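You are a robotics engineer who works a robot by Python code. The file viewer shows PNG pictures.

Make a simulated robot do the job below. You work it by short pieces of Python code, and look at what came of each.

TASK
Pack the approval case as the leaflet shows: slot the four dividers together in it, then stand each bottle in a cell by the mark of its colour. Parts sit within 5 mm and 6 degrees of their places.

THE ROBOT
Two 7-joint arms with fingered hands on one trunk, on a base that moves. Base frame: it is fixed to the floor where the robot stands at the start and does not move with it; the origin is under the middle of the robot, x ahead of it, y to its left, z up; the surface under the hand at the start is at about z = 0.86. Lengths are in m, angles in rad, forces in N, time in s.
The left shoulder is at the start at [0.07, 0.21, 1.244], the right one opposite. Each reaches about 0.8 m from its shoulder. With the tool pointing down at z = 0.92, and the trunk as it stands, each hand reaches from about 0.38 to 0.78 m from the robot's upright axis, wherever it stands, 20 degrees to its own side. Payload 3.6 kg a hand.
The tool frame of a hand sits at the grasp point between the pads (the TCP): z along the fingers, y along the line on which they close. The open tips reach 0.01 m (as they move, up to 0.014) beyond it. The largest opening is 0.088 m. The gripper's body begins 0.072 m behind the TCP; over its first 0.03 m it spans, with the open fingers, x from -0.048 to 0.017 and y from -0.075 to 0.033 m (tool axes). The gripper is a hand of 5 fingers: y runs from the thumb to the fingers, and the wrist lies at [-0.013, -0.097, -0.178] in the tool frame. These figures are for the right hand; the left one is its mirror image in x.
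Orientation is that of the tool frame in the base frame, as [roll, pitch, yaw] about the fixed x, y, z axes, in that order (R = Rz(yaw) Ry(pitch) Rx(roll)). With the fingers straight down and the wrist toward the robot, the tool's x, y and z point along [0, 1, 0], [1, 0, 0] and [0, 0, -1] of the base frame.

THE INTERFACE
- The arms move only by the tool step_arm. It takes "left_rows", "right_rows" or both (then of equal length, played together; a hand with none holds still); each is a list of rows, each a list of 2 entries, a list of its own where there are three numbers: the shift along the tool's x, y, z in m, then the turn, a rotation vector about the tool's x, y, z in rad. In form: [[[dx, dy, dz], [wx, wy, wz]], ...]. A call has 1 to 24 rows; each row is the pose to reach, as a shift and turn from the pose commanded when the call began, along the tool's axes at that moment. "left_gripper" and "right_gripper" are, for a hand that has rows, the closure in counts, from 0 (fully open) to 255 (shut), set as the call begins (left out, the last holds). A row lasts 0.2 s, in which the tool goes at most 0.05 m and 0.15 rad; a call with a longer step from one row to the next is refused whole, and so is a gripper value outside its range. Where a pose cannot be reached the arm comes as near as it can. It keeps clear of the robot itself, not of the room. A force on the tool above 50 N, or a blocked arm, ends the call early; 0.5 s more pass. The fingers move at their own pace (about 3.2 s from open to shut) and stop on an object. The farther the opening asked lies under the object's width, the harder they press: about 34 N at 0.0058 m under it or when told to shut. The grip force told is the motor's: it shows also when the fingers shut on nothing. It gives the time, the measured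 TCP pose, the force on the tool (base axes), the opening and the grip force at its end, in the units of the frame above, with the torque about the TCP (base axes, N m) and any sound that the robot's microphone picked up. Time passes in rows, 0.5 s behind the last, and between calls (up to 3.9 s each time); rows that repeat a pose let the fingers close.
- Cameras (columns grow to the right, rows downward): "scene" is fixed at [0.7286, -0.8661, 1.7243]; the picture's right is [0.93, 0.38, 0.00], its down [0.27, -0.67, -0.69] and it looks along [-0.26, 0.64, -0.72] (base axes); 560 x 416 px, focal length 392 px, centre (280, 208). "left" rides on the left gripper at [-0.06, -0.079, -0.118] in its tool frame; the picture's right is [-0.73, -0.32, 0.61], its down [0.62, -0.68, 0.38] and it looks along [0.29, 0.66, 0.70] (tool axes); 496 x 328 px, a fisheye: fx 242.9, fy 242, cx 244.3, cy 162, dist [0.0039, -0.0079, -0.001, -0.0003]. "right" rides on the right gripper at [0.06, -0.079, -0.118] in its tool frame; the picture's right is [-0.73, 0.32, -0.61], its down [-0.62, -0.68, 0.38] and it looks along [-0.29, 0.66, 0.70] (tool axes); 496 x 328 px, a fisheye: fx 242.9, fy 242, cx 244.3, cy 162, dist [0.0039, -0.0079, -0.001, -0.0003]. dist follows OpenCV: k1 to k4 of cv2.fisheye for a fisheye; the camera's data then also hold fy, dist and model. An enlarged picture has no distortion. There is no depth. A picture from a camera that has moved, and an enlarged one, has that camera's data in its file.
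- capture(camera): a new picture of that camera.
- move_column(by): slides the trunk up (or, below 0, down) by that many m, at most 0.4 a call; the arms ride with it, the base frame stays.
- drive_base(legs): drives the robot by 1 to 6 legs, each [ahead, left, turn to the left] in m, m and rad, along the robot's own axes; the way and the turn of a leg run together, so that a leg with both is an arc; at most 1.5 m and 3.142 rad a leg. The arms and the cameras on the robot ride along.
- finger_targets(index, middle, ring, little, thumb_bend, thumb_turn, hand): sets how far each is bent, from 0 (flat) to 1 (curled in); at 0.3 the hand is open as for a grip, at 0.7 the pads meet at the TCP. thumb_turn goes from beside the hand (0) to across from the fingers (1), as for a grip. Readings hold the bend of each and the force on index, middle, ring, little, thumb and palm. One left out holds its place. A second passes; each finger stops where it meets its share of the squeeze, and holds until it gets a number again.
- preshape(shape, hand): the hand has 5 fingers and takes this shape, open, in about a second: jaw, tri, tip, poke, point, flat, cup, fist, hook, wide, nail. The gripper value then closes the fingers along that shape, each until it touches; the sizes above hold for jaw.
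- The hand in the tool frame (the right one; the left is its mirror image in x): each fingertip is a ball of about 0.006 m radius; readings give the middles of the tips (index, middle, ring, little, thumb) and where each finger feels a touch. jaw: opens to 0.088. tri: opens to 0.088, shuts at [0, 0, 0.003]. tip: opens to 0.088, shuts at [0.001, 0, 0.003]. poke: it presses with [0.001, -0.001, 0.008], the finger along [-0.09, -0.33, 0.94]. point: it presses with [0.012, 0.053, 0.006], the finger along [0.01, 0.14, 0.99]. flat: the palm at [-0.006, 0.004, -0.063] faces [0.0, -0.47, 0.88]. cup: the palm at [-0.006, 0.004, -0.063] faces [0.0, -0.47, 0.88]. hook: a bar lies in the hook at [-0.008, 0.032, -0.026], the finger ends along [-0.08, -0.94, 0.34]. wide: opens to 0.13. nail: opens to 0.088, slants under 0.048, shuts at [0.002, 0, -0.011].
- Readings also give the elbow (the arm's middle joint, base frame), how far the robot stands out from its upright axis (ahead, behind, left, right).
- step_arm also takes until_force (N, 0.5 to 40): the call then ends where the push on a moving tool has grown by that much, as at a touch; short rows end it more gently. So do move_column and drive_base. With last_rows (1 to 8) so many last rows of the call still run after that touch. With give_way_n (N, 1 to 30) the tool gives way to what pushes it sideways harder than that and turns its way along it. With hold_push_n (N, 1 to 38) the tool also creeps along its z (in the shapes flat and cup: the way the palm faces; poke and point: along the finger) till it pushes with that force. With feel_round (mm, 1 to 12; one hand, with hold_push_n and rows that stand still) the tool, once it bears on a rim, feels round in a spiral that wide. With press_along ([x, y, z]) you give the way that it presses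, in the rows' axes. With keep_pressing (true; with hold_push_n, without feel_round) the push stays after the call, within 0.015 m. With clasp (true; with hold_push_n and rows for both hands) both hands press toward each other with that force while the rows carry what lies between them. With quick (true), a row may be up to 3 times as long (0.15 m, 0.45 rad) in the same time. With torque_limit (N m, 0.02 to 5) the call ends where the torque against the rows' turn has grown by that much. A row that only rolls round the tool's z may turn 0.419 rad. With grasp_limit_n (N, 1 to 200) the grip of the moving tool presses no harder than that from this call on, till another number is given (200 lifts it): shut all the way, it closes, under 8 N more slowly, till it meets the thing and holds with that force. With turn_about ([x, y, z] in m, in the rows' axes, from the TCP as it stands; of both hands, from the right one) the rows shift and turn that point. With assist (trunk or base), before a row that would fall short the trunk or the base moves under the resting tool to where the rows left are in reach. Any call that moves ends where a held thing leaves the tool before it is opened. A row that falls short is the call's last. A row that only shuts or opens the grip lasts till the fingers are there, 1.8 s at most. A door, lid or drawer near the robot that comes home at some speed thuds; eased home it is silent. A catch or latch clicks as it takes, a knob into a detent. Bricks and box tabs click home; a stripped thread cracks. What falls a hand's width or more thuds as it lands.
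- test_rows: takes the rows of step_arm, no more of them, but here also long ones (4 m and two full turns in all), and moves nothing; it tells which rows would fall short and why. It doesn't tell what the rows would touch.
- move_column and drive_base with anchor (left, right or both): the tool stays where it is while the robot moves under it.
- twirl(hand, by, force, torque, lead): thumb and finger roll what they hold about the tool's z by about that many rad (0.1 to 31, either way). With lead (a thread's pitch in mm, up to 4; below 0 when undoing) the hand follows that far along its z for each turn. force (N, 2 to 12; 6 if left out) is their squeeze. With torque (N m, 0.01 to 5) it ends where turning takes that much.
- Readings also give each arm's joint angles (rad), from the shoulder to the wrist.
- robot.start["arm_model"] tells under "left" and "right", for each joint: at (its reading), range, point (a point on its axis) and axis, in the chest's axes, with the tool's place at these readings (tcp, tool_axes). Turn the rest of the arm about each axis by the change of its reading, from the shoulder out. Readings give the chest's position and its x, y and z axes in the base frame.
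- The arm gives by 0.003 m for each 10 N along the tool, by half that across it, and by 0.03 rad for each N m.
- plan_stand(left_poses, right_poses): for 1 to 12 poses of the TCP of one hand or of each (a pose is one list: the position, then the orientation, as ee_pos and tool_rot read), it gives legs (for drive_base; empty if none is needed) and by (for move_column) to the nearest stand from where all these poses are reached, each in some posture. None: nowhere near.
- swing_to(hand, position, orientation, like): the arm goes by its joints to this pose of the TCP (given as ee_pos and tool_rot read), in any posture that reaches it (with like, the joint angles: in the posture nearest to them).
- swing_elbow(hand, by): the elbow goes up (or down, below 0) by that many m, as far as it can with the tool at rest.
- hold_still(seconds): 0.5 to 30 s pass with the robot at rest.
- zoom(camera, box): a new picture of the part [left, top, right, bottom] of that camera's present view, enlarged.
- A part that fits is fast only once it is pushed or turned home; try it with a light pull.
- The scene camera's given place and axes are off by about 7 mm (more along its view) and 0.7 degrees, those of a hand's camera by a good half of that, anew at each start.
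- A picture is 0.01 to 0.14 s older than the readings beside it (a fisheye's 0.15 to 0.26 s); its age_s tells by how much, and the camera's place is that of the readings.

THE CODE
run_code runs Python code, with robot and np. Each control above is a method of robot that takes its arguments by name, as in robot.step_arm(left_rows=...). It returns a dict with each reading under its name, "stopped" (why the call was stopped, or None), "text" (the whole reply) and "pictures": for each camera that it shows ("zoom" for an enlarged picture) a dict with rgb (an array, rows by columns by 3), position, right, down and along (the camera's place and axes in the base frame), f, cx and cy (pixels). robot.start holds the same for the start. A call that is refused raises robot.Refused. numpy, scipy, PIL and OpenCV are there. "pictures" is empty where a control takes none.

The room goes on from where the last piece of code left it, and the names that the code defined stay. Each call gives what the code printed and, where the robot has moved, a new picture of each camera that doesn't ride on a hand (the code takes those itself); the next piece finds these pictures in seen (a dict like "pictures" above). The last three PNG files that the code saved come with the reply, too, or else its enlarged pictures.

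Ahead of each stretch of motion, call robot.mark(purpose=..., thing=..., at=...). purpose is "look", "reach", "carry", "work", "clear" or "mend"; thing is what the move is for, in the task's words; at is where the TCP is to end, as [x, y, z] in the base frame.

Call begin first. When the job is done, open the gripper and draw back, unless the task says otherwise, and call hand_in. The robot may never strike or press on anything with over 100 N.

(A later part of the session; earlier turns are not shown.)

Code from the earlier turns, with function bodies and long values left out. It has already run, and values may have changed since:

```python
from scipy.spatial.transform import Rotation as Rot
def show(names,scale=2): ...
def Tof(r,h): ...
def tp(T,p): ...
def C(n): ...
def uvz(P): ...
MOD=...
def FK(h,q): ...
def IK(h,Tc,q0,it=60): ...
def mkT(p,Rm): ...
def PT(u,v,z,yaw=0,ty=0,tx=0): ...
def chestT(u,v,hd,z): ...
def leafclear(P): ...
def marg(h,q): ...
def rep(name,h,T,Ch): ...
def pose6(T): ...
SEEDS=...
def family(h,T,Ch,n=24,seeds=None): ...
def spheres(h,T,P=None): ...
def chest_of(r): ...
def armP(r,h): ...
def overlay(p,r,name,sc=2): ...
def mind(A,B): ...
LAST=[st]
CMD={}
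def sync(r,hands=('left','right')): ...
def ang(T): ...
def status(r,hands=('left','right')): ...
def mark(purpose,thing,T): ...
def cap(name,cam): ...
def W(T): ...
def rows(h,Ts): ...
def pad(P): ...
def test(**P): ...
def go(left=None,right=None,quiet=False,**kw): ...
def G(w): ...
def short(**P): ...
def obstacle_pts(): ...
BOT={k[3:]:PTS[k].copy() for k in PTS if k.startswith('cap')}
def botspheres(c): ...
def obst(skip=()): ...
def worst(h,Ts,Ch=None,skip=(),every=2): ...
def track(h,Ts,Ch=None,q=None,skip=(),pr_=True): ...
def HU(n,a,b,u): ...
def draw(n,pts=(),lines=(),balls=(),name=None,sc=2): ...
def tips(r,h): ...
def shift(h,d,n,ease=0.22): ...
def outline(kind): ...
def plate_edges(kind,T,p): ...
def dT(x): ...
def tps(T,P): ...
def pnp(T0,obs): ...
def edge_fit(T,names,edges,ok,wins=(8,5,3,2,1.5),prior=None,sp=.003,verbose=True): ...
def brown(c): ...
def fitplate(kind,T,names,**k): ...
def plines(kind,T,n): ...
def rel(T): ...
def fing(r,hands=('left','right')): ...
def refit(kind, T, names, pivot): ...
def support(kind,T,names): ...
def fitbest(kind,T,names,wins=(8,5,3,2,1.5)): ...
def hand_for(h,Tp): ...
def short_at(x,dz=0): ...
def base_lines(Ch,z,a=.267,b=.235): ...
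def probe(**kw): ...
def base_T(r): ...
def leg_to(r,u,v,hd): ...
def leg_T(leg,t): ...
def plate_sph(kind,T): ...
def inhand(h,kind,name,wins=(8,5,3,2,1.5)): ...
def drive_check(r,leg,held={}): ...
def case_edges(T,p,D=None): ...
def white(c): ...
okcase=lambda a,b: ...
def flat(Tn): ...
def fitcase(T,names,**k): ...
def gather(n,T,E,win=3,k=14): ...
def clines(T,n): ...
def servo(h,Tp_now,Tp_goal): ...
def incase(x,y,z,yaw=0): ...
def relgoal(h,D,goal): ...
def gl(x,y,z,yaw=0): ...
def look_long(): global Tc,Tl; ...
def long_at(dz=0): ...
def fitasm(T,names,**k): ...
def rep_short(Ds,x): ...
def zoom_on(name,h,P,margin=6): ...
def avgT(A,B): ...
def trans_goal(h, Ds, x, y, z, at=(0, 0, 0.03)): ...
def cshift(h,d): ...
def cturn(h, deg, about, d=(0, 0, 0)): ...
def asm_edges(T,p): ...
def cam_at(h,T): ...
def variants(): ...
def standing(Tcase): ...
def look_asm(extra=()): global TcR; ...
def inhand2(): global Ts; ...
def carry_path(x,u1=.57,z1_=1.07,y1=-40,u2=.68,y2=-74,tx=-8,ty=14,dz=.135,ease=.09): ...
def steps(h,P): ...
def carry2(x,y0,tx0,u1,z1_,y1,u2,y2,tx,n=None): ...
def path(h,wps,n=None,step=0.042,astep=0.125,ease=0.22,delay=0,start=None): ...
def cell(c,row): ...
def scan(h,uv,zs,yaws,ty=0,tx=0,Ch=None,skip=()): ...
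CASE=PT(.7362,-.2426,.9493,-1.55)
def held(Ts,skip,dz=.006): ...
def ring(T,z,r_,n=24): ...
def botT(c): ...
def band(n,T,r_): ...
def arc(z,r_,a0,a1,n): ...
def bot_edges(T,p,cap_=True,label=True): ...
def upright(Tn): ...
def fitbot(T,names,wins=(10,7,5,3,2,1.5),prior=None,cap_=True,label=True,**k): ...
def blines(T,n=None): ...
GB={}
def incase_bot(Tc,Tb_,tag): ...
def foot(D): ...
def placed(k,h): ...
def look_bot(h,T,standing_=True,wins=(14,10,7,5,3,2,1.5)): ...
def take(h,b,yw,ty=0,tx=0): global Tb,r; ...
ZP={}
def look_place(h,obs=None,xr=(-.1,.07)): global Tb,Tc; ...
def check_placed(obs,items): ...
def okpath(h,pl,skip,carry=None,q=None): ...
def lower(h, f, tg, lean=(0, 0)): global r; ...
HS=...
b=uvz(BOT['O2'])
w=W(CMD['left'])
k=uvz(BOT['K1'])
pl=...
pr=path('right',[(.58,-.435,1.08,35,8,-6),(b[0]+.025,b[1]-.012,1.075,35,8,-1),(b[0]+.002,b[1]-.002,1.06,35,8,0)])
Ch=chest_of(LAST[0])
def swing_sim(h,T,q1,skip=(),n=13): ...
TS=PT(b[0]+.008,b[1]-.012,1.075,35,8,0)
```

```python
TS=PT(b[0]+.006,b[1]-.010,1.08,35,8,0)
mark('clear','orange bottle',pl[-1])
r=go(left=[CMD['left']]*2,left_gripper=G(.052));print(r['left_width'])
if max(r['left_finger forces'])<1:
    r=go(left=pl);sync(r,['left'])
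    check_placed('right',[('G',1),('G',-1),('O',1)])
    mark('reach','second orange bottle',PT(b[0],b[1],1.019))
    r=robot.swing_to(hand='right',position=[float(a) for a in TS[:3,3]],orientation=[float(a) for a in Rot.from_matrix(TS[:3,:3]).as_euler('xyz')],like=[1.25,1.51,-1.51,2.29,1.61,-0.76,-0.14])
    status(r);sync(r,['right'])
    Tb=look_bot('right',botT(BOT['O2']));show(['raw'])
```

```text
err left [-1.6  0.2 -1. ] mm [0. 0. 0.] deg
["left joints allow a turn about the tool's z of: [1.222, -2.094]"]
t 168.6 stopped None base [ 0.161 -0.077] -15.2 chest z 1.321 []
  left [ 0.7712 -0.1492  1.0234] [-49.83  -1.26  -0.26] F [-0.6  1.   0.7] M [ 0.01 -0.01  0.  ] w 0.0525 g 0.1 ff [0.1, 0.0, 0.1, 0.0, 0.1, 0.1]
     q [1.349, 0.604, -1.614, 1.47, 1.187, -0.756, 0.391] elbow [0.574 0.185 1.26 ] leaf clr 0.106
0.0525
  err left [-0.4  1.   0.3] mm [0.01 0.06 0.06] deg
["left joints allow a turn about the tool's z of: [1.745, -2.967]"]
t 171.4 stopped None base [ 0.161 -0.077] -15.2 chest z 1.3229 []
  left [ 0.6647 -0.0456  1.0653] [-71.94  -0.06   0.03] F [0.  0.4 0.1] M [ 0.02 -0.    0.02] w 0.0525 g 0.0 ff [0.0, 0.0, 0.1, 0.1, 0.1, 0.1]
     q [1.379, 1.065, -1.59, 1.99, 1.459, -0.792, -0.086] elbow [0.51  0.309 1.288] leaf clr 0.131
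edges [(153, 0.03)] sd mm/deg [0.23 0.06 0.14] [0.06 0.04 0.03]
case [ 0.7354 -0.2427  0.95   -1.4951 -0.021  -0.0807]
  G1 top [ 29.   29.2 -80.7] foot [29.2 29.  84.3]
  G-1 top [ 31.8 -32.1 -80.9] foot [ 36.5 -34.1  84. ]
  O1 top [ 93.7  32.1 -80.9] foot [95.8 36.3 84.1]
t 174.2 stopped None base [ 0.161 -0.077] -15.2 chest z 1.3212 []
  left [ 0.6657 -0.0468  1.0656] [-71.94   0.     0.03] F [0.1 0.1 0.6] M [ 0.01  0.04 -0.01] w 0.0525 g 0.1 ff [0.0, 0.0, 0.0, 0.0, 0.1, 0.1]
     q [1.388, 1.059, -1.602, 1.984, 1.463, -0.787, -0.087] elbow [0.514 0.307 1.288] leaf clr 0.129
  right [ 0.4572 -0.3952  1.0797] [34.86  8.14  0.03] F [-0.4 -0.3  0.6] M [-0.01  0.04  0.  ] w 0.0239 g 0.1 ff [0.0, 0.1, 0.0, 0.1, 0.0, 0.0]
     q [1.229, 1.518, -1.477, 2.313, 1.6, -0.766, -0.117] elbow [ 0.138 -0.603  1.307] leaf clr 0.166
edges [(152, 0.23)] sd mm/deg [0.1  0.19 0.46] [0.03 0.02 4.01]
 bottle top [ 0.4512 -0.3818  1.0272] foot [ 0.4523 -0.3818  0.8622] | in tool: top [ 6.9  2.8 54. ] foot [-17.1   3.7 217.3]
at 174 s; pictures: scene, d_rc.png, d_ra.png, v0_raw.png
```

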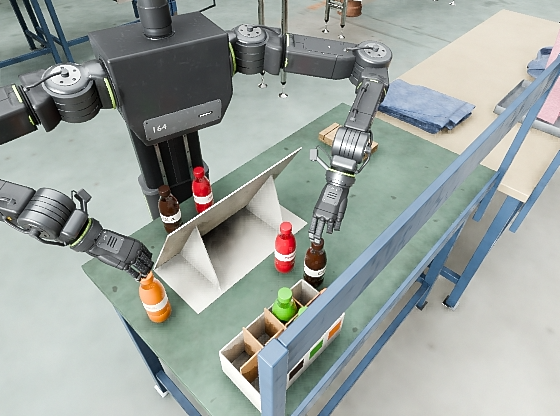

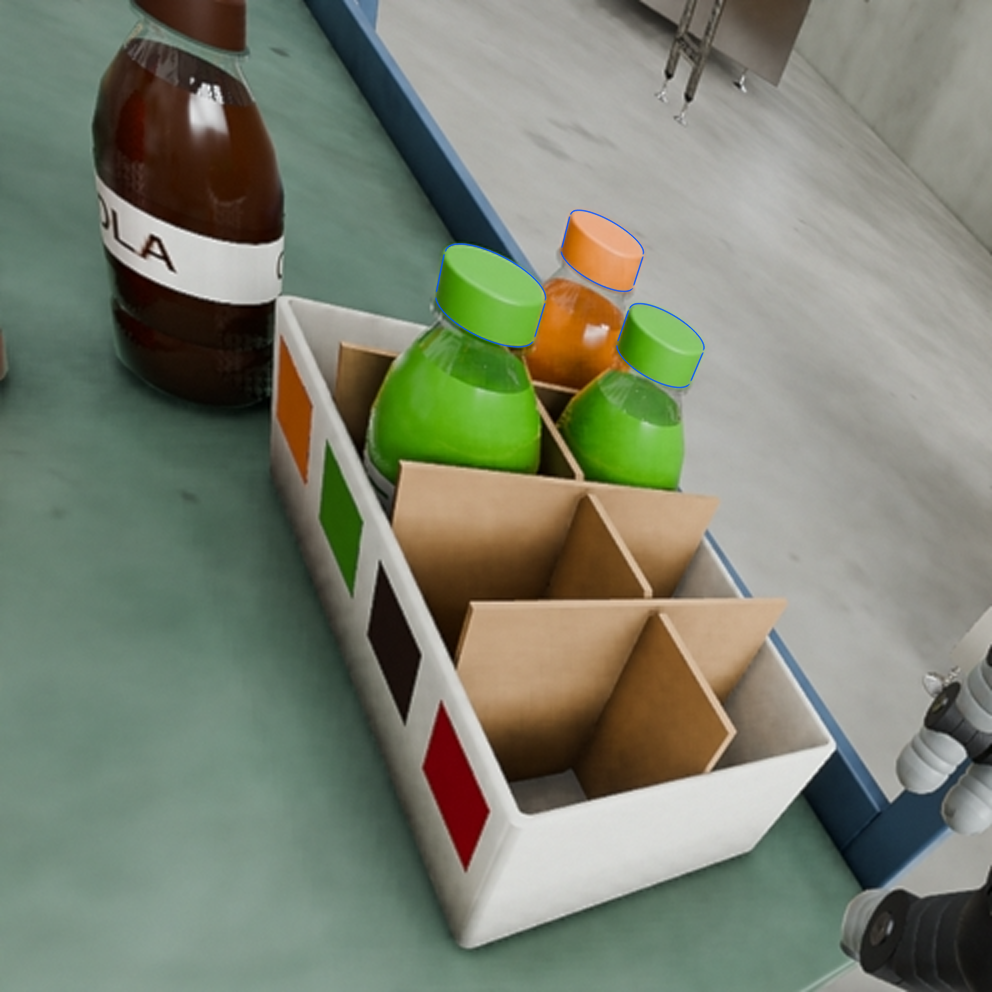

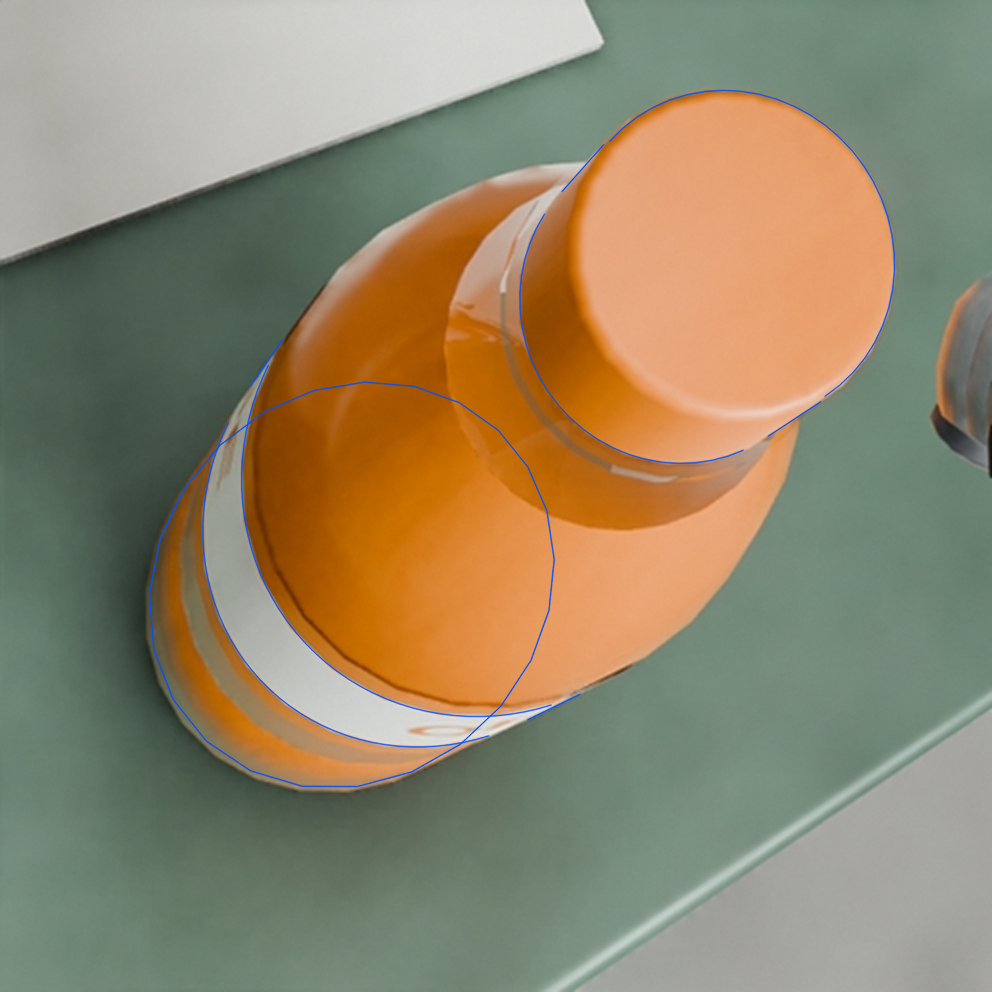

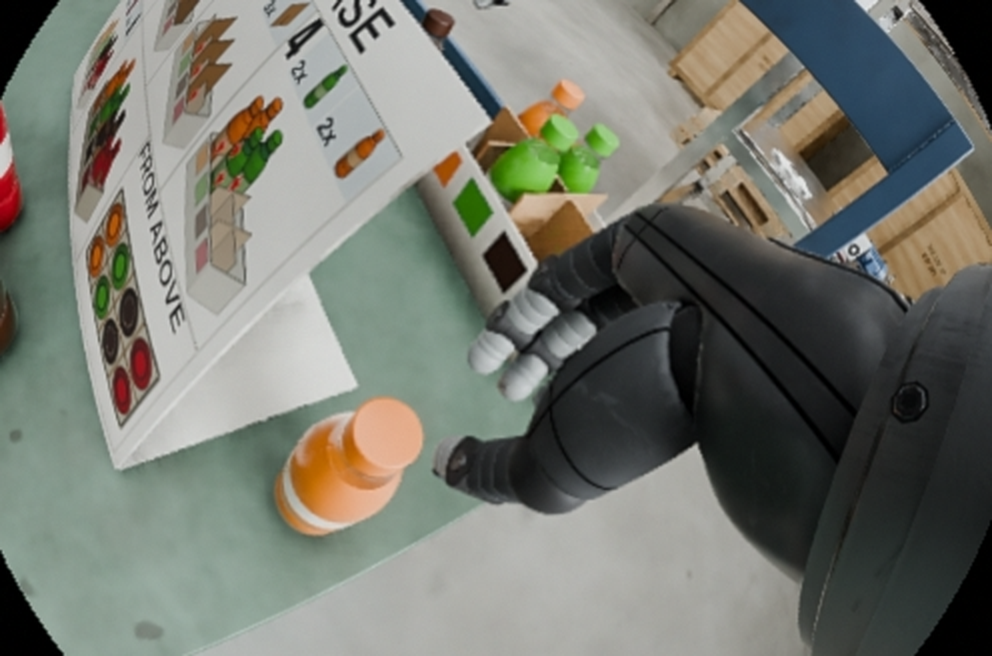

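```python
def take(h,b,yw,ty=0,tx=0,n=4):
    global r,Tb
    w=W(CMD[h]);pl=path(h,[(b[0],b[1],min(w[2]-.01,1.04),yw,ty,tx),(b[0],b[1],1.0192,yw,ty,tx)],n=n)
    r=go(**{h:pl,h+'_gripper':G(.052)});sync(r,[h]);Tb=look_bot(h,PT(b[0],b[1],1.026));e=Tb[:3,3]-tp(CMD[h],(0,-.001,0));print('  off',(uvz(e)*1000).round(1))
    if np.linalg.norm(e[:2])>.006: print('not centred');return False
    T=CMD[h].copy();d=np.r_[e[:2],1.0192-T[2,3]]
    if np.linalg.norm(d)>.0025: T[:3,3]+=.7*d
    r=go(**{h:[T]*6,h+'_gripper':255},grasp_limit_n=22);sync(r,[h]);fing(r,[h])
    Tb=look_bot(h,Tb,False);GB[h]=np.linalg.inv(CMD[h])@Tb;ZP[h]=CMD[h][2,3];return True
r=robot.preshape(shape='tri',hand='right');status(r,['right']);fing(r,['right'])
take('right',(.4518,-.3825),35,8,n=5)
```

```text
t 175.1 stopped None base [ 0.161 -0.077] -15.2 chest z 1.3212 []
  right [ 0.4567 -0.3933  1.0801] [34.91  8.14 -0.09] F [ 0.1 -0.5 -0.6] M [ 0.02 -0.01  0.  ] w 0.0818 g 0.1 ff [0.1, 0.0, 0.0, 0.0, 0.0, 0.1]
     q [1.229, 1.518, -1.477, 2.316, 1.597, -0.766, -0.112] elbow [ 0.138 -0.603  1.307] leaf clr 0.166
right bend [0.31, 0.31, 0.93, 0.93, 0.33, 0.97] ff [0.1, 0.0, 0.0, 0.0, 0.0, 0.1] 
  tips [[0.0071, 0.0486, 0.0014], [-0.0085, 0.0491, 0.0033], [-0.0211, -0.0059, -0.044], [-0.031, -0.0074, -0.0474], [-0.001, -0.0503, 0.0008]] 
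  touch None
  err right [ 0.4  0.9 -0.7] mm [ 0.14  0.14 -0.14] deg
["right joints allow a turn about the tool's z of: [1.047, -3.142]"]
t 176.9 stopped None base [ 0.161 -0.077] -15.2 chest z 1.3212 []
  right [ 0.4522 -0.3816  1.0185] [34.86  8.19  0.03] F [ 0.3 -0.7 -0.3] M [-0.01  0.01  0.01] w 0.0528 g 0.0 ff [0.0, 0.0, 0.1, 0.0, 0.0, 0.0]
     q [1.094, 1.454, -1.562, 2.279, 1.393, -0.614, -0.049] elbow [ 0.153 -0.608  1.291] leaf clr 0.129
edges [(147, 0.22)] sd mm/deg [0.03 0.07 0.1 ] [ 0.03  0.02 11.46]
 bottle top [ 0.4506 -0.383   1.0271] foot [ 0.4516 -0.3833  0.8622] | in tool: top [ 1.  -2.1 -8.6] foot [-23.3  -1.3 154.6]
  off [-0.8 -0.8  8.6]
  err right [ 0.1 -0.3 -0.1] mm [ 0.02 -0.13  0.04] deg
["right joints allow a turn about the tool's z of: [1.047, -3.142]"]
t 180.2 stopped None base [ 0.161 -0.077] -15.2 chest z 1.3212 []
  right [ 0.4523 -0.3819  1.0184] [34.91  8.14 -0.09] F [ 0.6 -0.6 -0.2] M [ 0.01 -0.02  0.  ] w 0.0178 g 19.9 ff [8.5, 9.2, 0.0, 0.0, 17.7, 0.0]
     q [1.094, 1.452, -1.562, 2.279, 1.391, -0.614, -0.049] elbow [ 0.153 -0.608  1.291] leaf clr 0.129
right bend [0.64, 0.63, 1.0, 1.0, 0.56, 1.0] ff [8.5, 9.2, 0.0, 0.0, 17.7, 0.0] 
  tips [[0.009, 0.0124, 0.0031], [-0.0067, 0.0139, 0.0028], [-0.0209, -0.005, -0.0542], [-0.031, -0.0052, -0.0592], [0.0, -0.0221, 0.0016]] 
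  touch [[0.0074, 0.0091, 0.0033], [-0.0063, 0.0109, 0.0024], None, None, [-0.0006, -0.0171, 0.002]]
edges [(131, 0.23)] sd mm/deg [0.05 0.09 0.12] [ 0.04  0.03 11.44]
 bottle top [ 0.4505 -0.383   1.0277] foot [ 0.4512 -0.383   0.8627] | in tool: top [ 1.4 -2.1 -9.2] foot [-22.4  -1.8 154.1]
at 180 s; pictures: scene, d_ra.png
```

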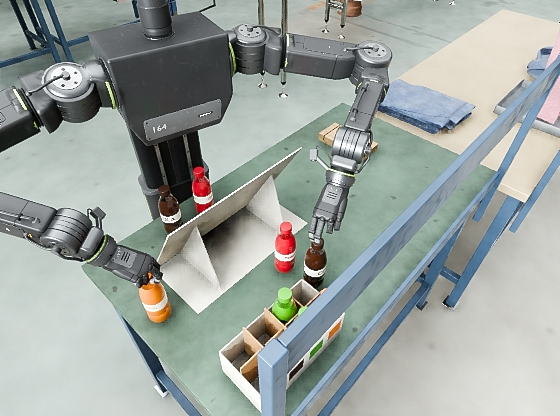

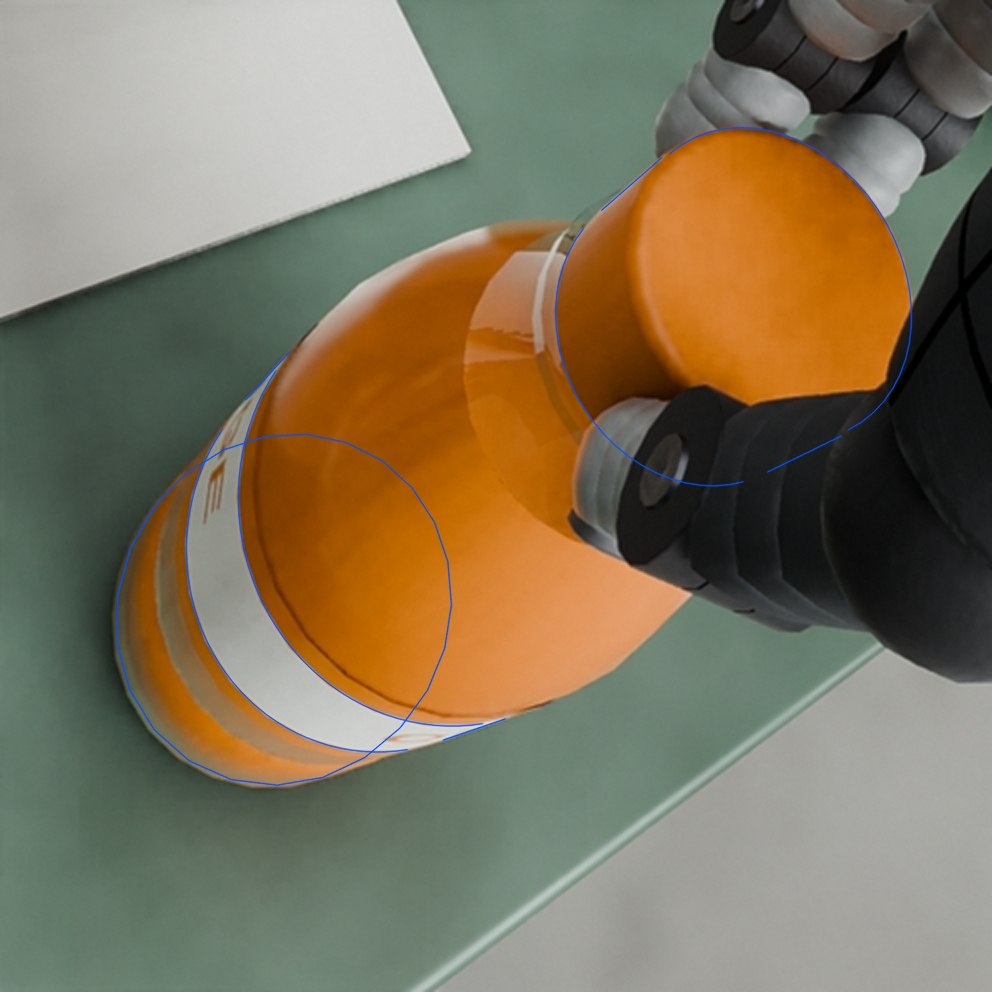

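```python
def other_clear(h,pl,carry=True):
    o='left' if h=='right' else 'right';So=spheres(o,Tof(LAST[0],o),armP(LAST[0],o))
    a=min(mind(spheres(h,T),So) for T in pl);b_=min(mind(botspheres(T[:3,3]+[0,0,.008]),So) for T in pl) if carry else 1
    print('to other arm: hand %.3f bottle %.3f'%(a,b_));return min(a,b_)
w=W(CMD['right']);c=cell('O',-1)+[.001,.001,0]
pr=path('right',[(w[0]+.003,w[1]-.002,1.045,35,8),(.515,-.385,1.11,35,8),(.60,-.32,1.185,37,8),(.66,-.215,1.212,40,8),(c[0]-.008,c[1]-.006,1.195,42,8),(c[0],c[1],1.15,42,8)],n=19)
dn=path('right',[(c[0],c[1],1.023,42,8)],start=pr[-1]);other_clear('right',dn);print(short(right=pr[::2]+dn))
if okpath('right',pr,('O2',),('O2',)) and other_clear('right',pr)>.015:
    mark('carry','second orange bottle',PT(c[0],c[1],1.023))
    r=go(right=pr);sync(r,['right']);fing(r,['right'])
    D1,_=look_place('right',None,xr=(-.05,.13))
    cap('law','left');zoom_on('lb','left',np.concatenate(blines(Tb)+[ring(Tb,.19,.04)]),4);draw('lb',lines=blines(Tb,'lb')+[tps(CASE,e) for e in asm_edges(CASE,C('lb'))])
```

```text
to other arm: hand 0.035 bottle 0.025
(14, ['every row is in reach'])
right 19 [0.034 0.016] min hand/arm/err/marg [0.0319 0.1281 0.     0.2176] at [2 0 1 2] err 0.0002 held 0.017 (19, ['every row is in reach']) [ 1.48  0.31 -1.43  1.43  1.52 -1.01  0.15]
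to other arm: hand 0.052 bottle 0.025
  err right [0.3 2.6 2.1] mm [-0.   -0.05  0.3 ] deg
["right joints allow a turn about the tool's z of: [1.92, -0.873]"]
t 185.3 stopped None base [ 0.161 -0.077] -15.2 chest z 1.3211 []
  right [ 0.7085 -0.1437  1.1521] [42.3   7.96 -0.03] F [-0.8 -0.6 -1.7] M [ 0.04 -0.03  0.  ] w 0.017 g 22.3 ff [9.8, 11.0, 0.0, 0.0, 19.9, 0.0]
     q [1.484, 0.311, -1.422, 1.456, 1.501, -1.023, 0.178] elbow [ 0.448 -0.44   1.299] leaf clr 0.140
right bend [0.64, 0.63, 1.0, 1.0, 0.56, 1.0] ff [9.8, 11.0, 0.0, 0.0, 19.9, 0.0] 
  tips [[0.0074, 0.013, 0.003], [-0.0067, 0.0139, 0.0028], [-0.0215, -0.0042, -0.0542], [-0.031, -0.0052, -0.0592], [0.0, -0.0221, 0.0016]] 
  touch [[0.0047, 0.0102, 0.0027], [-0.0062, 0.0101, 0.0036], None, None, [-0.0013, -0.0176, 0.0018]]
edges [(130, 0.2)] sd mm/deg [0.08 0.23 0.32] [0.05 0.02 4.92]
 bottle top [ 0.7054 -0.1453  1.1614] foot [ 0.7036 -0.1446  0.9964] | in tool: top [ 2.2 -3.4 -9.1] foot [-19.   -4.3 154.6]
edges [(400, 0.27)] sd mm/deg [0.02 0.03 0.08] [0.04 0.04 0.02]
  case [ 0.7361 -0.2434  0.9513 -1.6592 -0.5752  0.0551]
  own cam top [  95.1  -33.8 -211.1] foot [ 97.4 -35.4 -46.1]
  own cam, fixed case top [  96.4  -33.5 -212.1] foot [ 97.1 -35.2 -47.1]
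at 185 s; pictures: scene, d_ra.png, d_rb.png, d_lb.png
```

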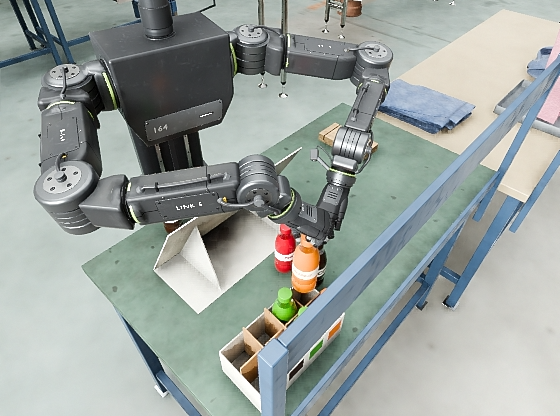

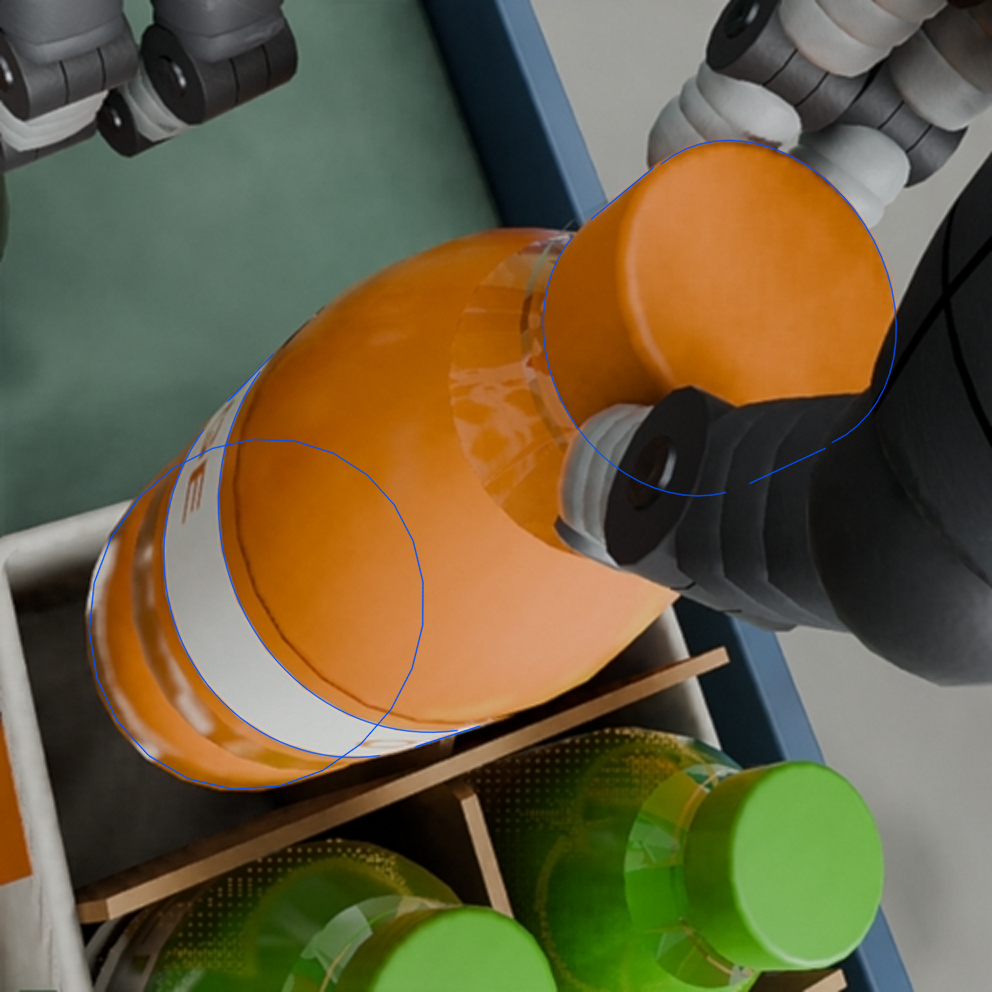

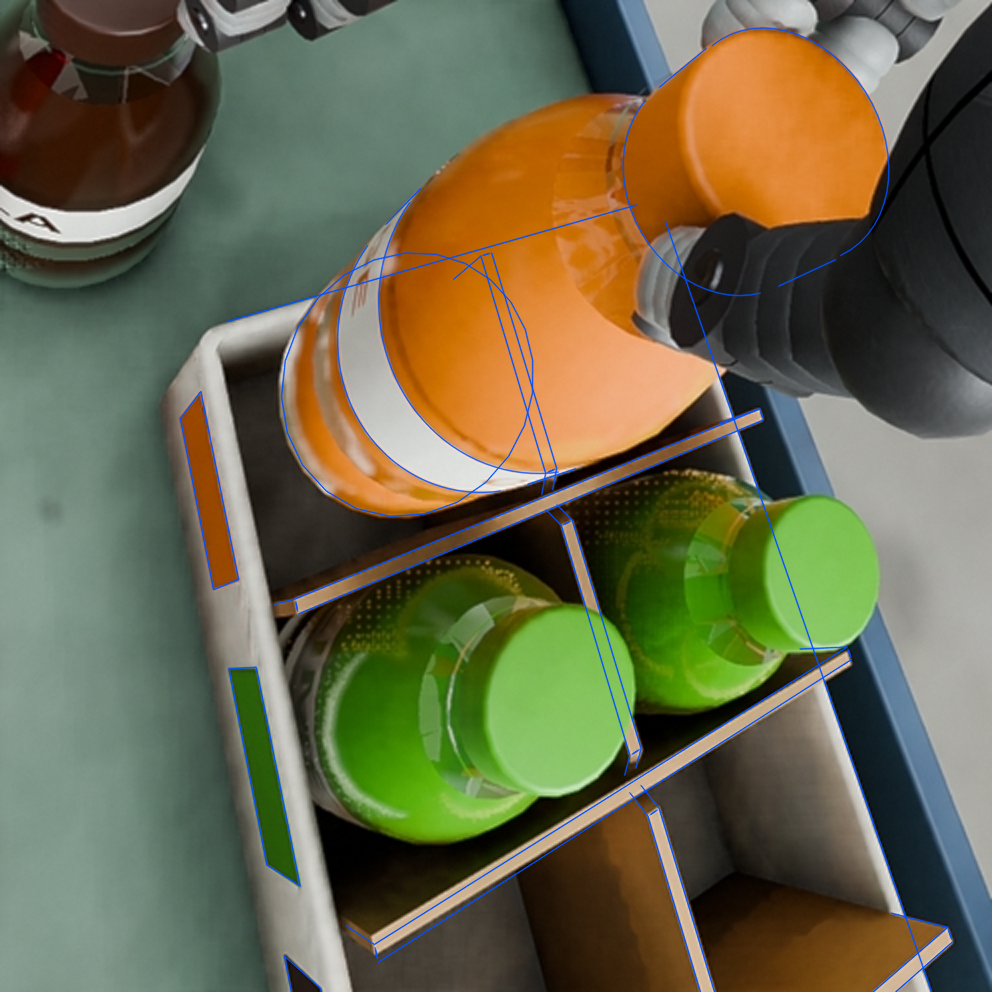

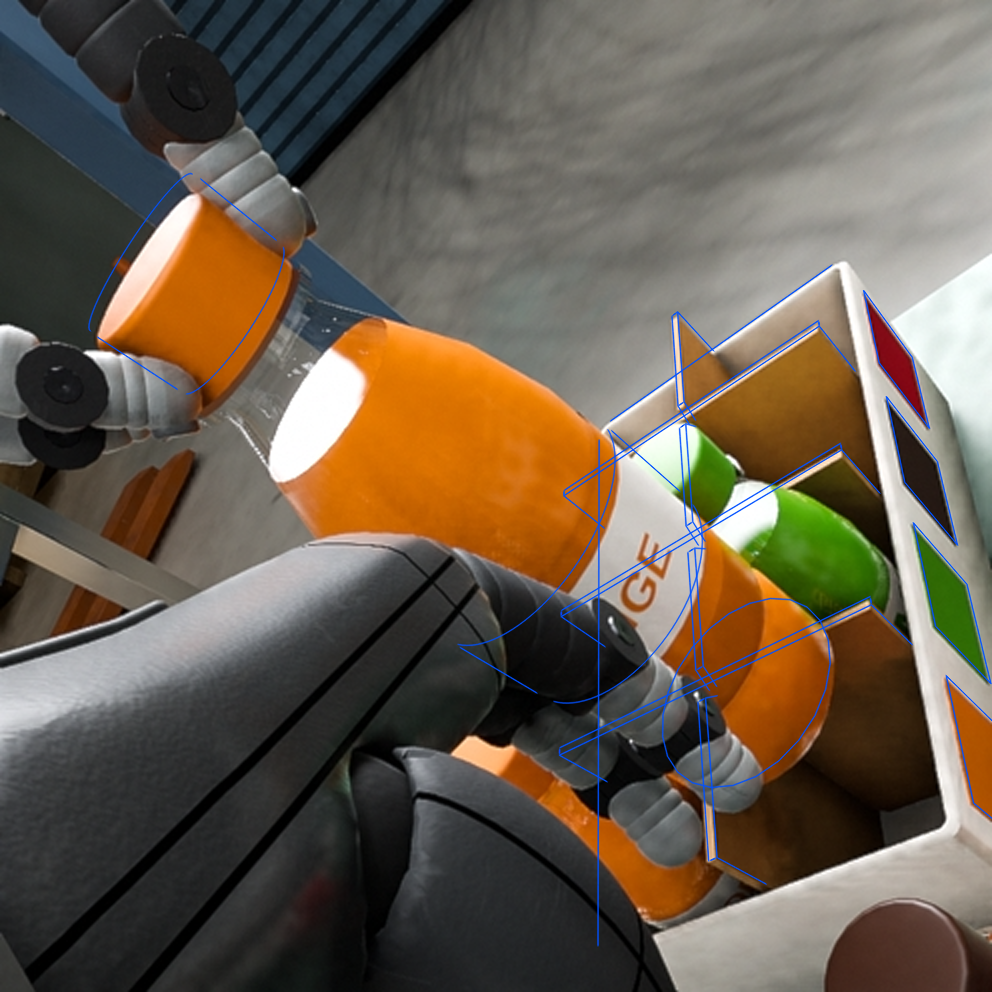

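```python
lower('right',(.0974,-.0345,-.045),(.0948,-.032),lean=(-.0005,.001))
```

```text
err right [-1.4 -0.7  7.3] mm [-0.32  0.21 -0.2 ] deg
["right joints allow a turn about the tool's z of: [2.094, -1.047]", "stopped in row 13 (right hand): the force on the tool changed by as much as was asked; the commanded pose now lies on the row's line, as far along as the tool got"]
t 191.5 stopped stopped in row 13 (right hand): the force on the tool changed by as much as was asked; the commanded pose now lies on the row's line, as far along as the tool got base [ 0.161 -0.077] -15.2 chest z 1.3202 []
  right [ 0.7086 -0.1466  1.0244] [42.07  7.51  0.21] F [ 0.2  0.3 -0.4] M [-0.02  0.    0.02] w 0.0168 g 21.5 ff [10.0, 12.3, 0.0, 0.0, 20.8, 0.1]
     q [1.274, 0.29, -1.518, 1.363, 1.37, -0.827, 0.096] elbow [ 0.436 -0.43   1.233] leaf clr 0.056
foot depth 0.0827 tcp in case [ 95.2 -30.2 -75.1] above pick 0.0060
at 192 s; pictures: scene, v0_ra.png
```

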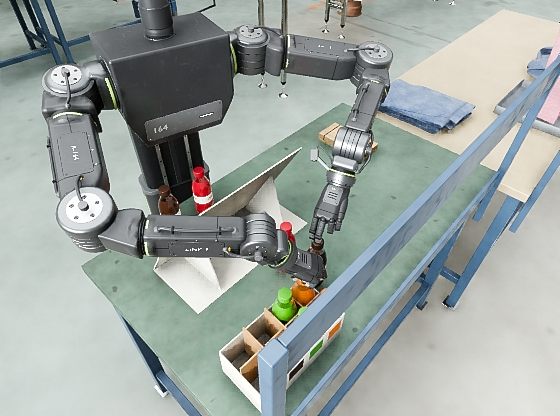

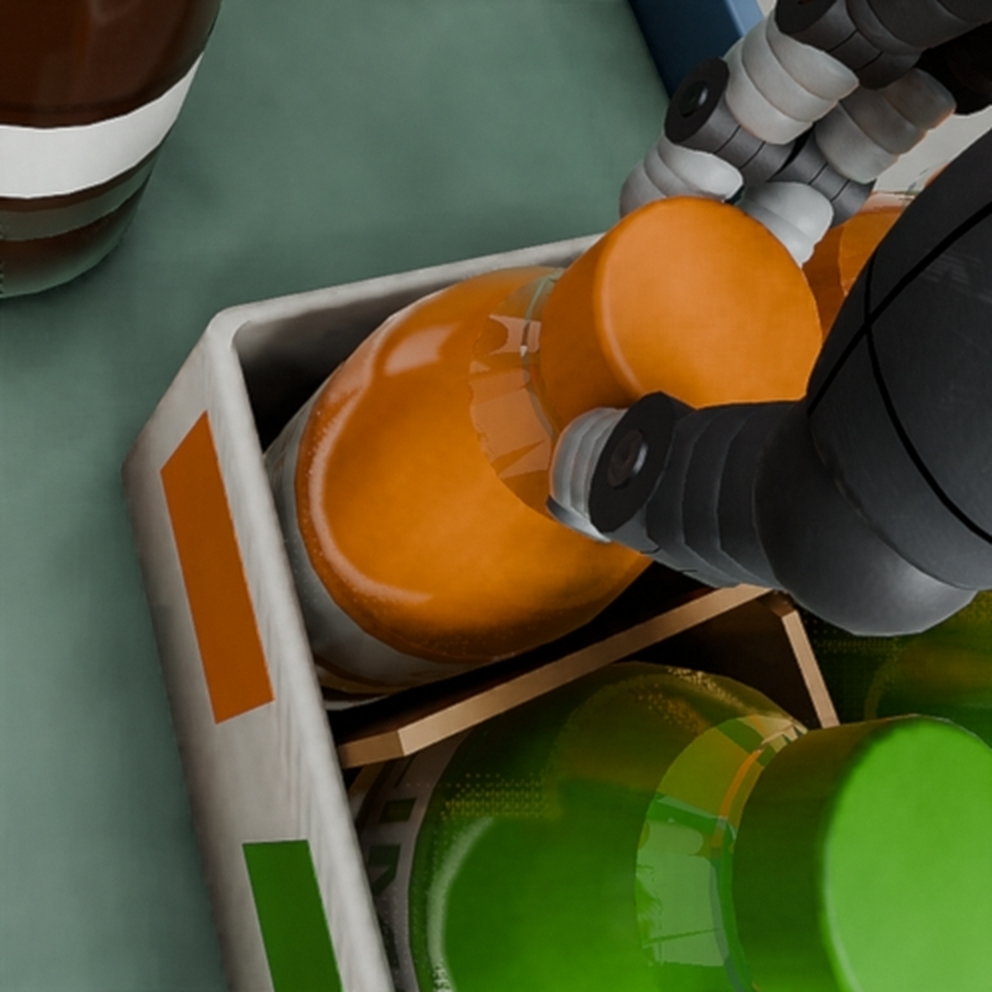

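```python
placed('O2','right')
b=uvz(BOT['R1'])
for ty in (0,10):
    print('right ty',ty);scan('right',b,(1.02,1.07,1.16),(50,65,80,95,110),ty=ty,skip=('R1',))
    print(' cell');scan('right',cell('R',1),(1.024,1.15),(-10,10,30,50),ty=ty,skip=('R1',))
    print('left ty',ty);scan('left',b,(1.02,1.07,1.16),(-75,-90,-105,-120),ty=-ty,skip=('R1','K1'))
    print(' cell');scan('left',cell('R',1),(1.024,1.15),(-40,-60),ty=-ty,skip=('R1',))
for yw in (65,80,95,110): other_clear('right',[PT(b[0],b[1],z,yw,10) for z in (1.02,1.06,1.1)])
```

```text
right ty 0
  yaw 50 m0.62 h-0.005 a0.028 j4 | m0.57 h0.045 a0.074 j4 | m0.54 h0.074 a0.160 j4
  yaw 65 m0.67 h-0.001 a0.043 j2 | m0.64 h0.046 a0.083 j4 | m0.62 h0.081 a0.166 j4
  yaw 80 m0.65 h0.010 a0.053 j2 | m0.66 h0.050 a0.095 j2 | m0.66 h0.089 a0.175 j2
  yaw 95 m0.61 h0.026 a0.061 j6 | m0.61 h0.059 a0.108 j2 | m0.60 h0.085 a0.184 j6
  yaw 110 m0.52 h0.049 a0.081 j2 | m0.53 h0.065 a0.121 j2 | m0.44 h0.078 a0.181 j5
 cell
  yaw -10 m0.58 h0.047 a0.108 j6 | m0.50 h0.047 a0.135 j6
  yaw 10 m0.72 h0.044 a0.114 j6 | m0.61 h0.044 a0.122 j3
  yaw 30 m0.77 h0.046 a0.101 j6 | m0.63 h0.043 a0.103 j6
  yaw 50 m0.62 h0.050 a0.076 j5 | m0.50 h0.040 a0.079 j6
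left ty 0
  yaw -75 m0.28 h0.005 a0.055 j4 | m0.22 h0.048 a0.092 j4 | m0.18 h0.086 a0.172 j4
  yaw -90 m0.37 h0.019 a0.075 j4 | m0.31 h0.055 a0.108 j4 | m0.28 h0.088 a0.183 j4
  yaw -105 m0.47 h0.042 a0.096 j4 | m0.41 h0.067 a0.125 j4 | m0.38 h0.080 a0.188 j4
  yaw -120 m0.56 h0.068 a0.110 j4 | m0.51 h0.061 a0.141 j4 | m0.48 h0.074 a0.166 j6
 cell
  yaw -40 m0.34 h0.044 a0.076 j2 | m0.38 h0.041 a0.104 j2
  yaw -60 m0.34 h0.047 a0.073 j2 | m0.40 h0.040 a0.076 j2
right ty 10
  yaw 50 m0.69 h0.010 a0.037 j6 | m0.64 h0.056 a0.079 j4 | m0.60 h0.074 a0.162 j4
  yaw 65 m0.68 h0.018 a0.047 j2 | m0.68 h0.059 a0.090 j6 | m0.68 h0.081 a0.172 j2
  yaw 80 m0.62 h0.025 a0.056 j6 | m0.63 h0.063 a0.104 j2 | m0.61 h0.089 a0.180 j6
  yaw 95 m0.52 h0.032 a0.079 j2 | m0.54 h0.068 a0.118 j2 | m0.44 h0.085 a0.173 j5
  yaw 110 m0.41 h0.041 a0.094 j2 | m0.37 h0.073 a0.128 j6 | m0.27 h0.079 a0.151 j6
 cell
  yaw -10 m0.70 h0.045 a0.111 j3 | m0.60 h0.045 a0.132 j6
  yaw 10 m0.77 h0.040 a0.111 j6 | m0.67 h0.040 a0.112 j6
  yaw 30 m0.71 h0.040 a0.086 j6 | m0.59 h0.040 a0.088 j6
  yaw 50 m0.39 h0.040 a0.056 j5 | m0.31 h0.033 a0.058 j6
left ty 10
  yaw -75 m0.38 h0.027 a0.076 j4 | m0.32 h0.064 a0.107 j4 | m0.29 h0.086 a0.180 j4
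  yaw -90 m0.49 h0.044 a0.097 j4 | m0.43 h0.075 a0.127 j4 | m0.40 h0.088 a0.182 j4
  yaw -105 m0.60 h0.066 a0.111 j4 | m0.54 h0.076 a0.140 j4 | m0.48 h0.081 a0.158 j3
  yaw -120 m0.51 h0.085 a0.128 j6 | m0.46 h0.068 a0.137 j6 | m0.36 h0.074 a0.140 j6
 cell
  yaw -40 m0.39 h0.044 a0.077 j2 | m0.44 h0.036 a0.083 j2
  yaw -60 m0.29 h0.045 a0.047 j2 | m0.38 h0.031 a0.049 j2
to other arm: hand 0.011 bottle 0.056
to other arm: hand 0.009 bottle 0.056
to other arm: hand 0.008 bottle 0.056
to other arm: hand -0.004 bottle 0.056
at 192 s; pictures: none, as the robot has not moved
```

```python
for back in (.24,.30):
  for cz in (1.32,1.40):
    u0,v0=.161-back*np.cos(np.radians(15.2)),-.077+back*np.sin(np.radians(15.2));Chb=chestT(u0,v0,-15.2,cz)
    print('back',back,'chest',cz)
    print(' left R2');scan('left',uvz(BOT['R2']),(1.02,1.17,1.25,1.315),(-50,-70,-90),ty=-6,Ch=Chb,skip=('R2',))
    print(' right K2');scan('right',uvz(BOT['K2']),(1.02,1.17,1.25,1.315),(20,40,60),ty=6,Ch=Chb,skip=('K2',))
print(uvz(chest_of(LAST[0])[:3,3]))
```

```text
back 0.24 chest 1.32
 left R2
  yaw -50 m0.08 h0.059 a0.203 j4 |    none           | m0.05 h0.222 a0.342 j4 | m0.17 h0.264 a0.393 j4
  yaw -70 m0.15 h0.050 a0.176 j4 | m0.05 h0.149 a0.260 j4 | m0.12 h0.222 a0.320 j4 | m0.24 h0.270 a0.374 j4
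  yaw -90 m0.26 h0.046 a0.145 j4 | m0.16 h0.148 a0.236 j4 | m0.23 h0.221 a0.300 j4 | m0.34 h0.275 a0.356 j4
 right K2
  yaw 20 m0.07 h0.072 a0.193 j4 |    none           | m0.04 h0.225 a0.376 j4 | m0.17 h0.265 a0.385 j4
  yaw 40 m0.17 h0.060 a0.202 j4 | m0.07 h0.152 a0.304 j4 | m0.14 h0.225 a0.358 j4 | m0.26 h0.268 a0.385 j4
  yaw 60 m0.29 h0.050 a0.198 j4 | m0.20 h0.149 a0.279 j4 | m0.26 h0.223 a0.336 j4 | m0.37 h0.273 a0.385 j4
back 0.24 chest 1.4
 left R2
  yaw -50 m0.25 h0.059 a0.190 j4 |    none           |    none           | m0.02 h0.264 a0.393 j4
  yaw -70 m0.32 h0.050 a0.175 j4 | m0.06 h0.149 a0.260 j4 | m0.05 h0.222 a0.320 j4 | m0.10 h0.270 a0.374 j4
  yaw -90 m0.42 h0.046 a0.145 j4 | m0.18 h0.148 a0.236 j4 | m0.16 h0.221 a0.300 j4 | m0.21 h0.275 a0.356 j4
 right K2
  yaw 20 m0.25 h0.072 a0.193 j4 |    none           |    none           | m0.02 h0.265 a0.424 j4
  yaw 40 m0.34 h0.060 a0.202 j4 | m0.09 h0.152 a0.304 j4 | m0.07 h0.225 a0.358 j4 | m0.12 h0.268 a0.407 j4
  yaw 60 m0.45 h0.050 a0.198 j4 | m0.21 h0.149 a0.279 j4 | m0.20 h0.223 a0.336 j4 | m0.25 h0.273 a0.388 j4
back 0.3 chest 1.32
 left R2
  yaw -50 m0.26 h0.059 a0.203 j4 | m0.17 h0.152 a0.286 j4 | m0.23 h0.222 a0.342 j4 | m0.35 h0.264 a0.393 j4
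  yaw -70 m0.35 h0.050 a0.176 j4 | m0.26 h0.149 a0.260 j4 | m0.32 h0.222 a0.320 j4 | m0.43 h0.270 a0.374 j4
  yaw -90 m0.47 h0.046 a0.145 j4 | m0.39 h0.148 a0.236 j4 | m0.45 h0.221 a0.300 j4 | m0.48 h0.275 a0.356 j6
 right K2
  yaw 20 m0.28 h0.072 a0.193 j4 | m0.18 h0.157 a0.310 j4 | m0.25 h0.225 a0.376 j4 | m0.36 h0.265 a0.422 j4
  yaw 40 m0.39 h0.060 a0.202 j4 | m0.30 h0.152 a0.304 j4 | m0.36 h0.225 a0.358 j4 | m0.46 h0.268 a0.407 j4
  yaw 60 m0.52 h0.050 a0.198 j4 | m0.44 h0.149 a0.279 j4 | m0.50 h0.223 a0.336 j4 | m0.40 h0.273 a0.388 j5
back 0.3 chest 1.4
 left R2
  yaw -50 m0.42 h0.059 a0.203 j4 | m0.18 h0.152 a0.286 j4 | m0.17 h0.222 a0.342 j4 | m0.22 h0.264 a0.393 j4
  yaw -70 m0.50 h0.050 a0.176 j4 | m0.27 h0.149 a0.260 j4 | m0.26 h0.222 a0.320 j4 | m0.31 h0.270 a0.374 j4
  yaw -90 m0.62 h0.046 a0.145 j4 | m0.40 h0.148 a0.236 j4 | m0.39 h0.221 a0.300 j4 | m0.43 h0.275 a0.356 j4
 right K2
  yaw 20 m0.44 h0.072 a0.193 j4 | m0.20 h0.157 a0.310 j4 | m0.18 h0.225 a0.376 j4 | m0.23 h0.265 a0.424 j4
  yaw 40 m0.54 h0.060 a0.202 j4 | m0.31 h0.152 a0.304 j4 | m0.30 h0.225 a0.358 j4 | m0.34 h0.268 a0.407 j4
  yaw 60 m0.67 h0.050 a0.198 j4 | m0.45 h0.149 a0.279 j4 | m0.44 h0.223 a0.336 j4 | m0.48 h0.273 a0.388 j4
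[ 0.1656 -0.0787  1.3202]
at 192 s; pictures: none, as the robot has not moved
```

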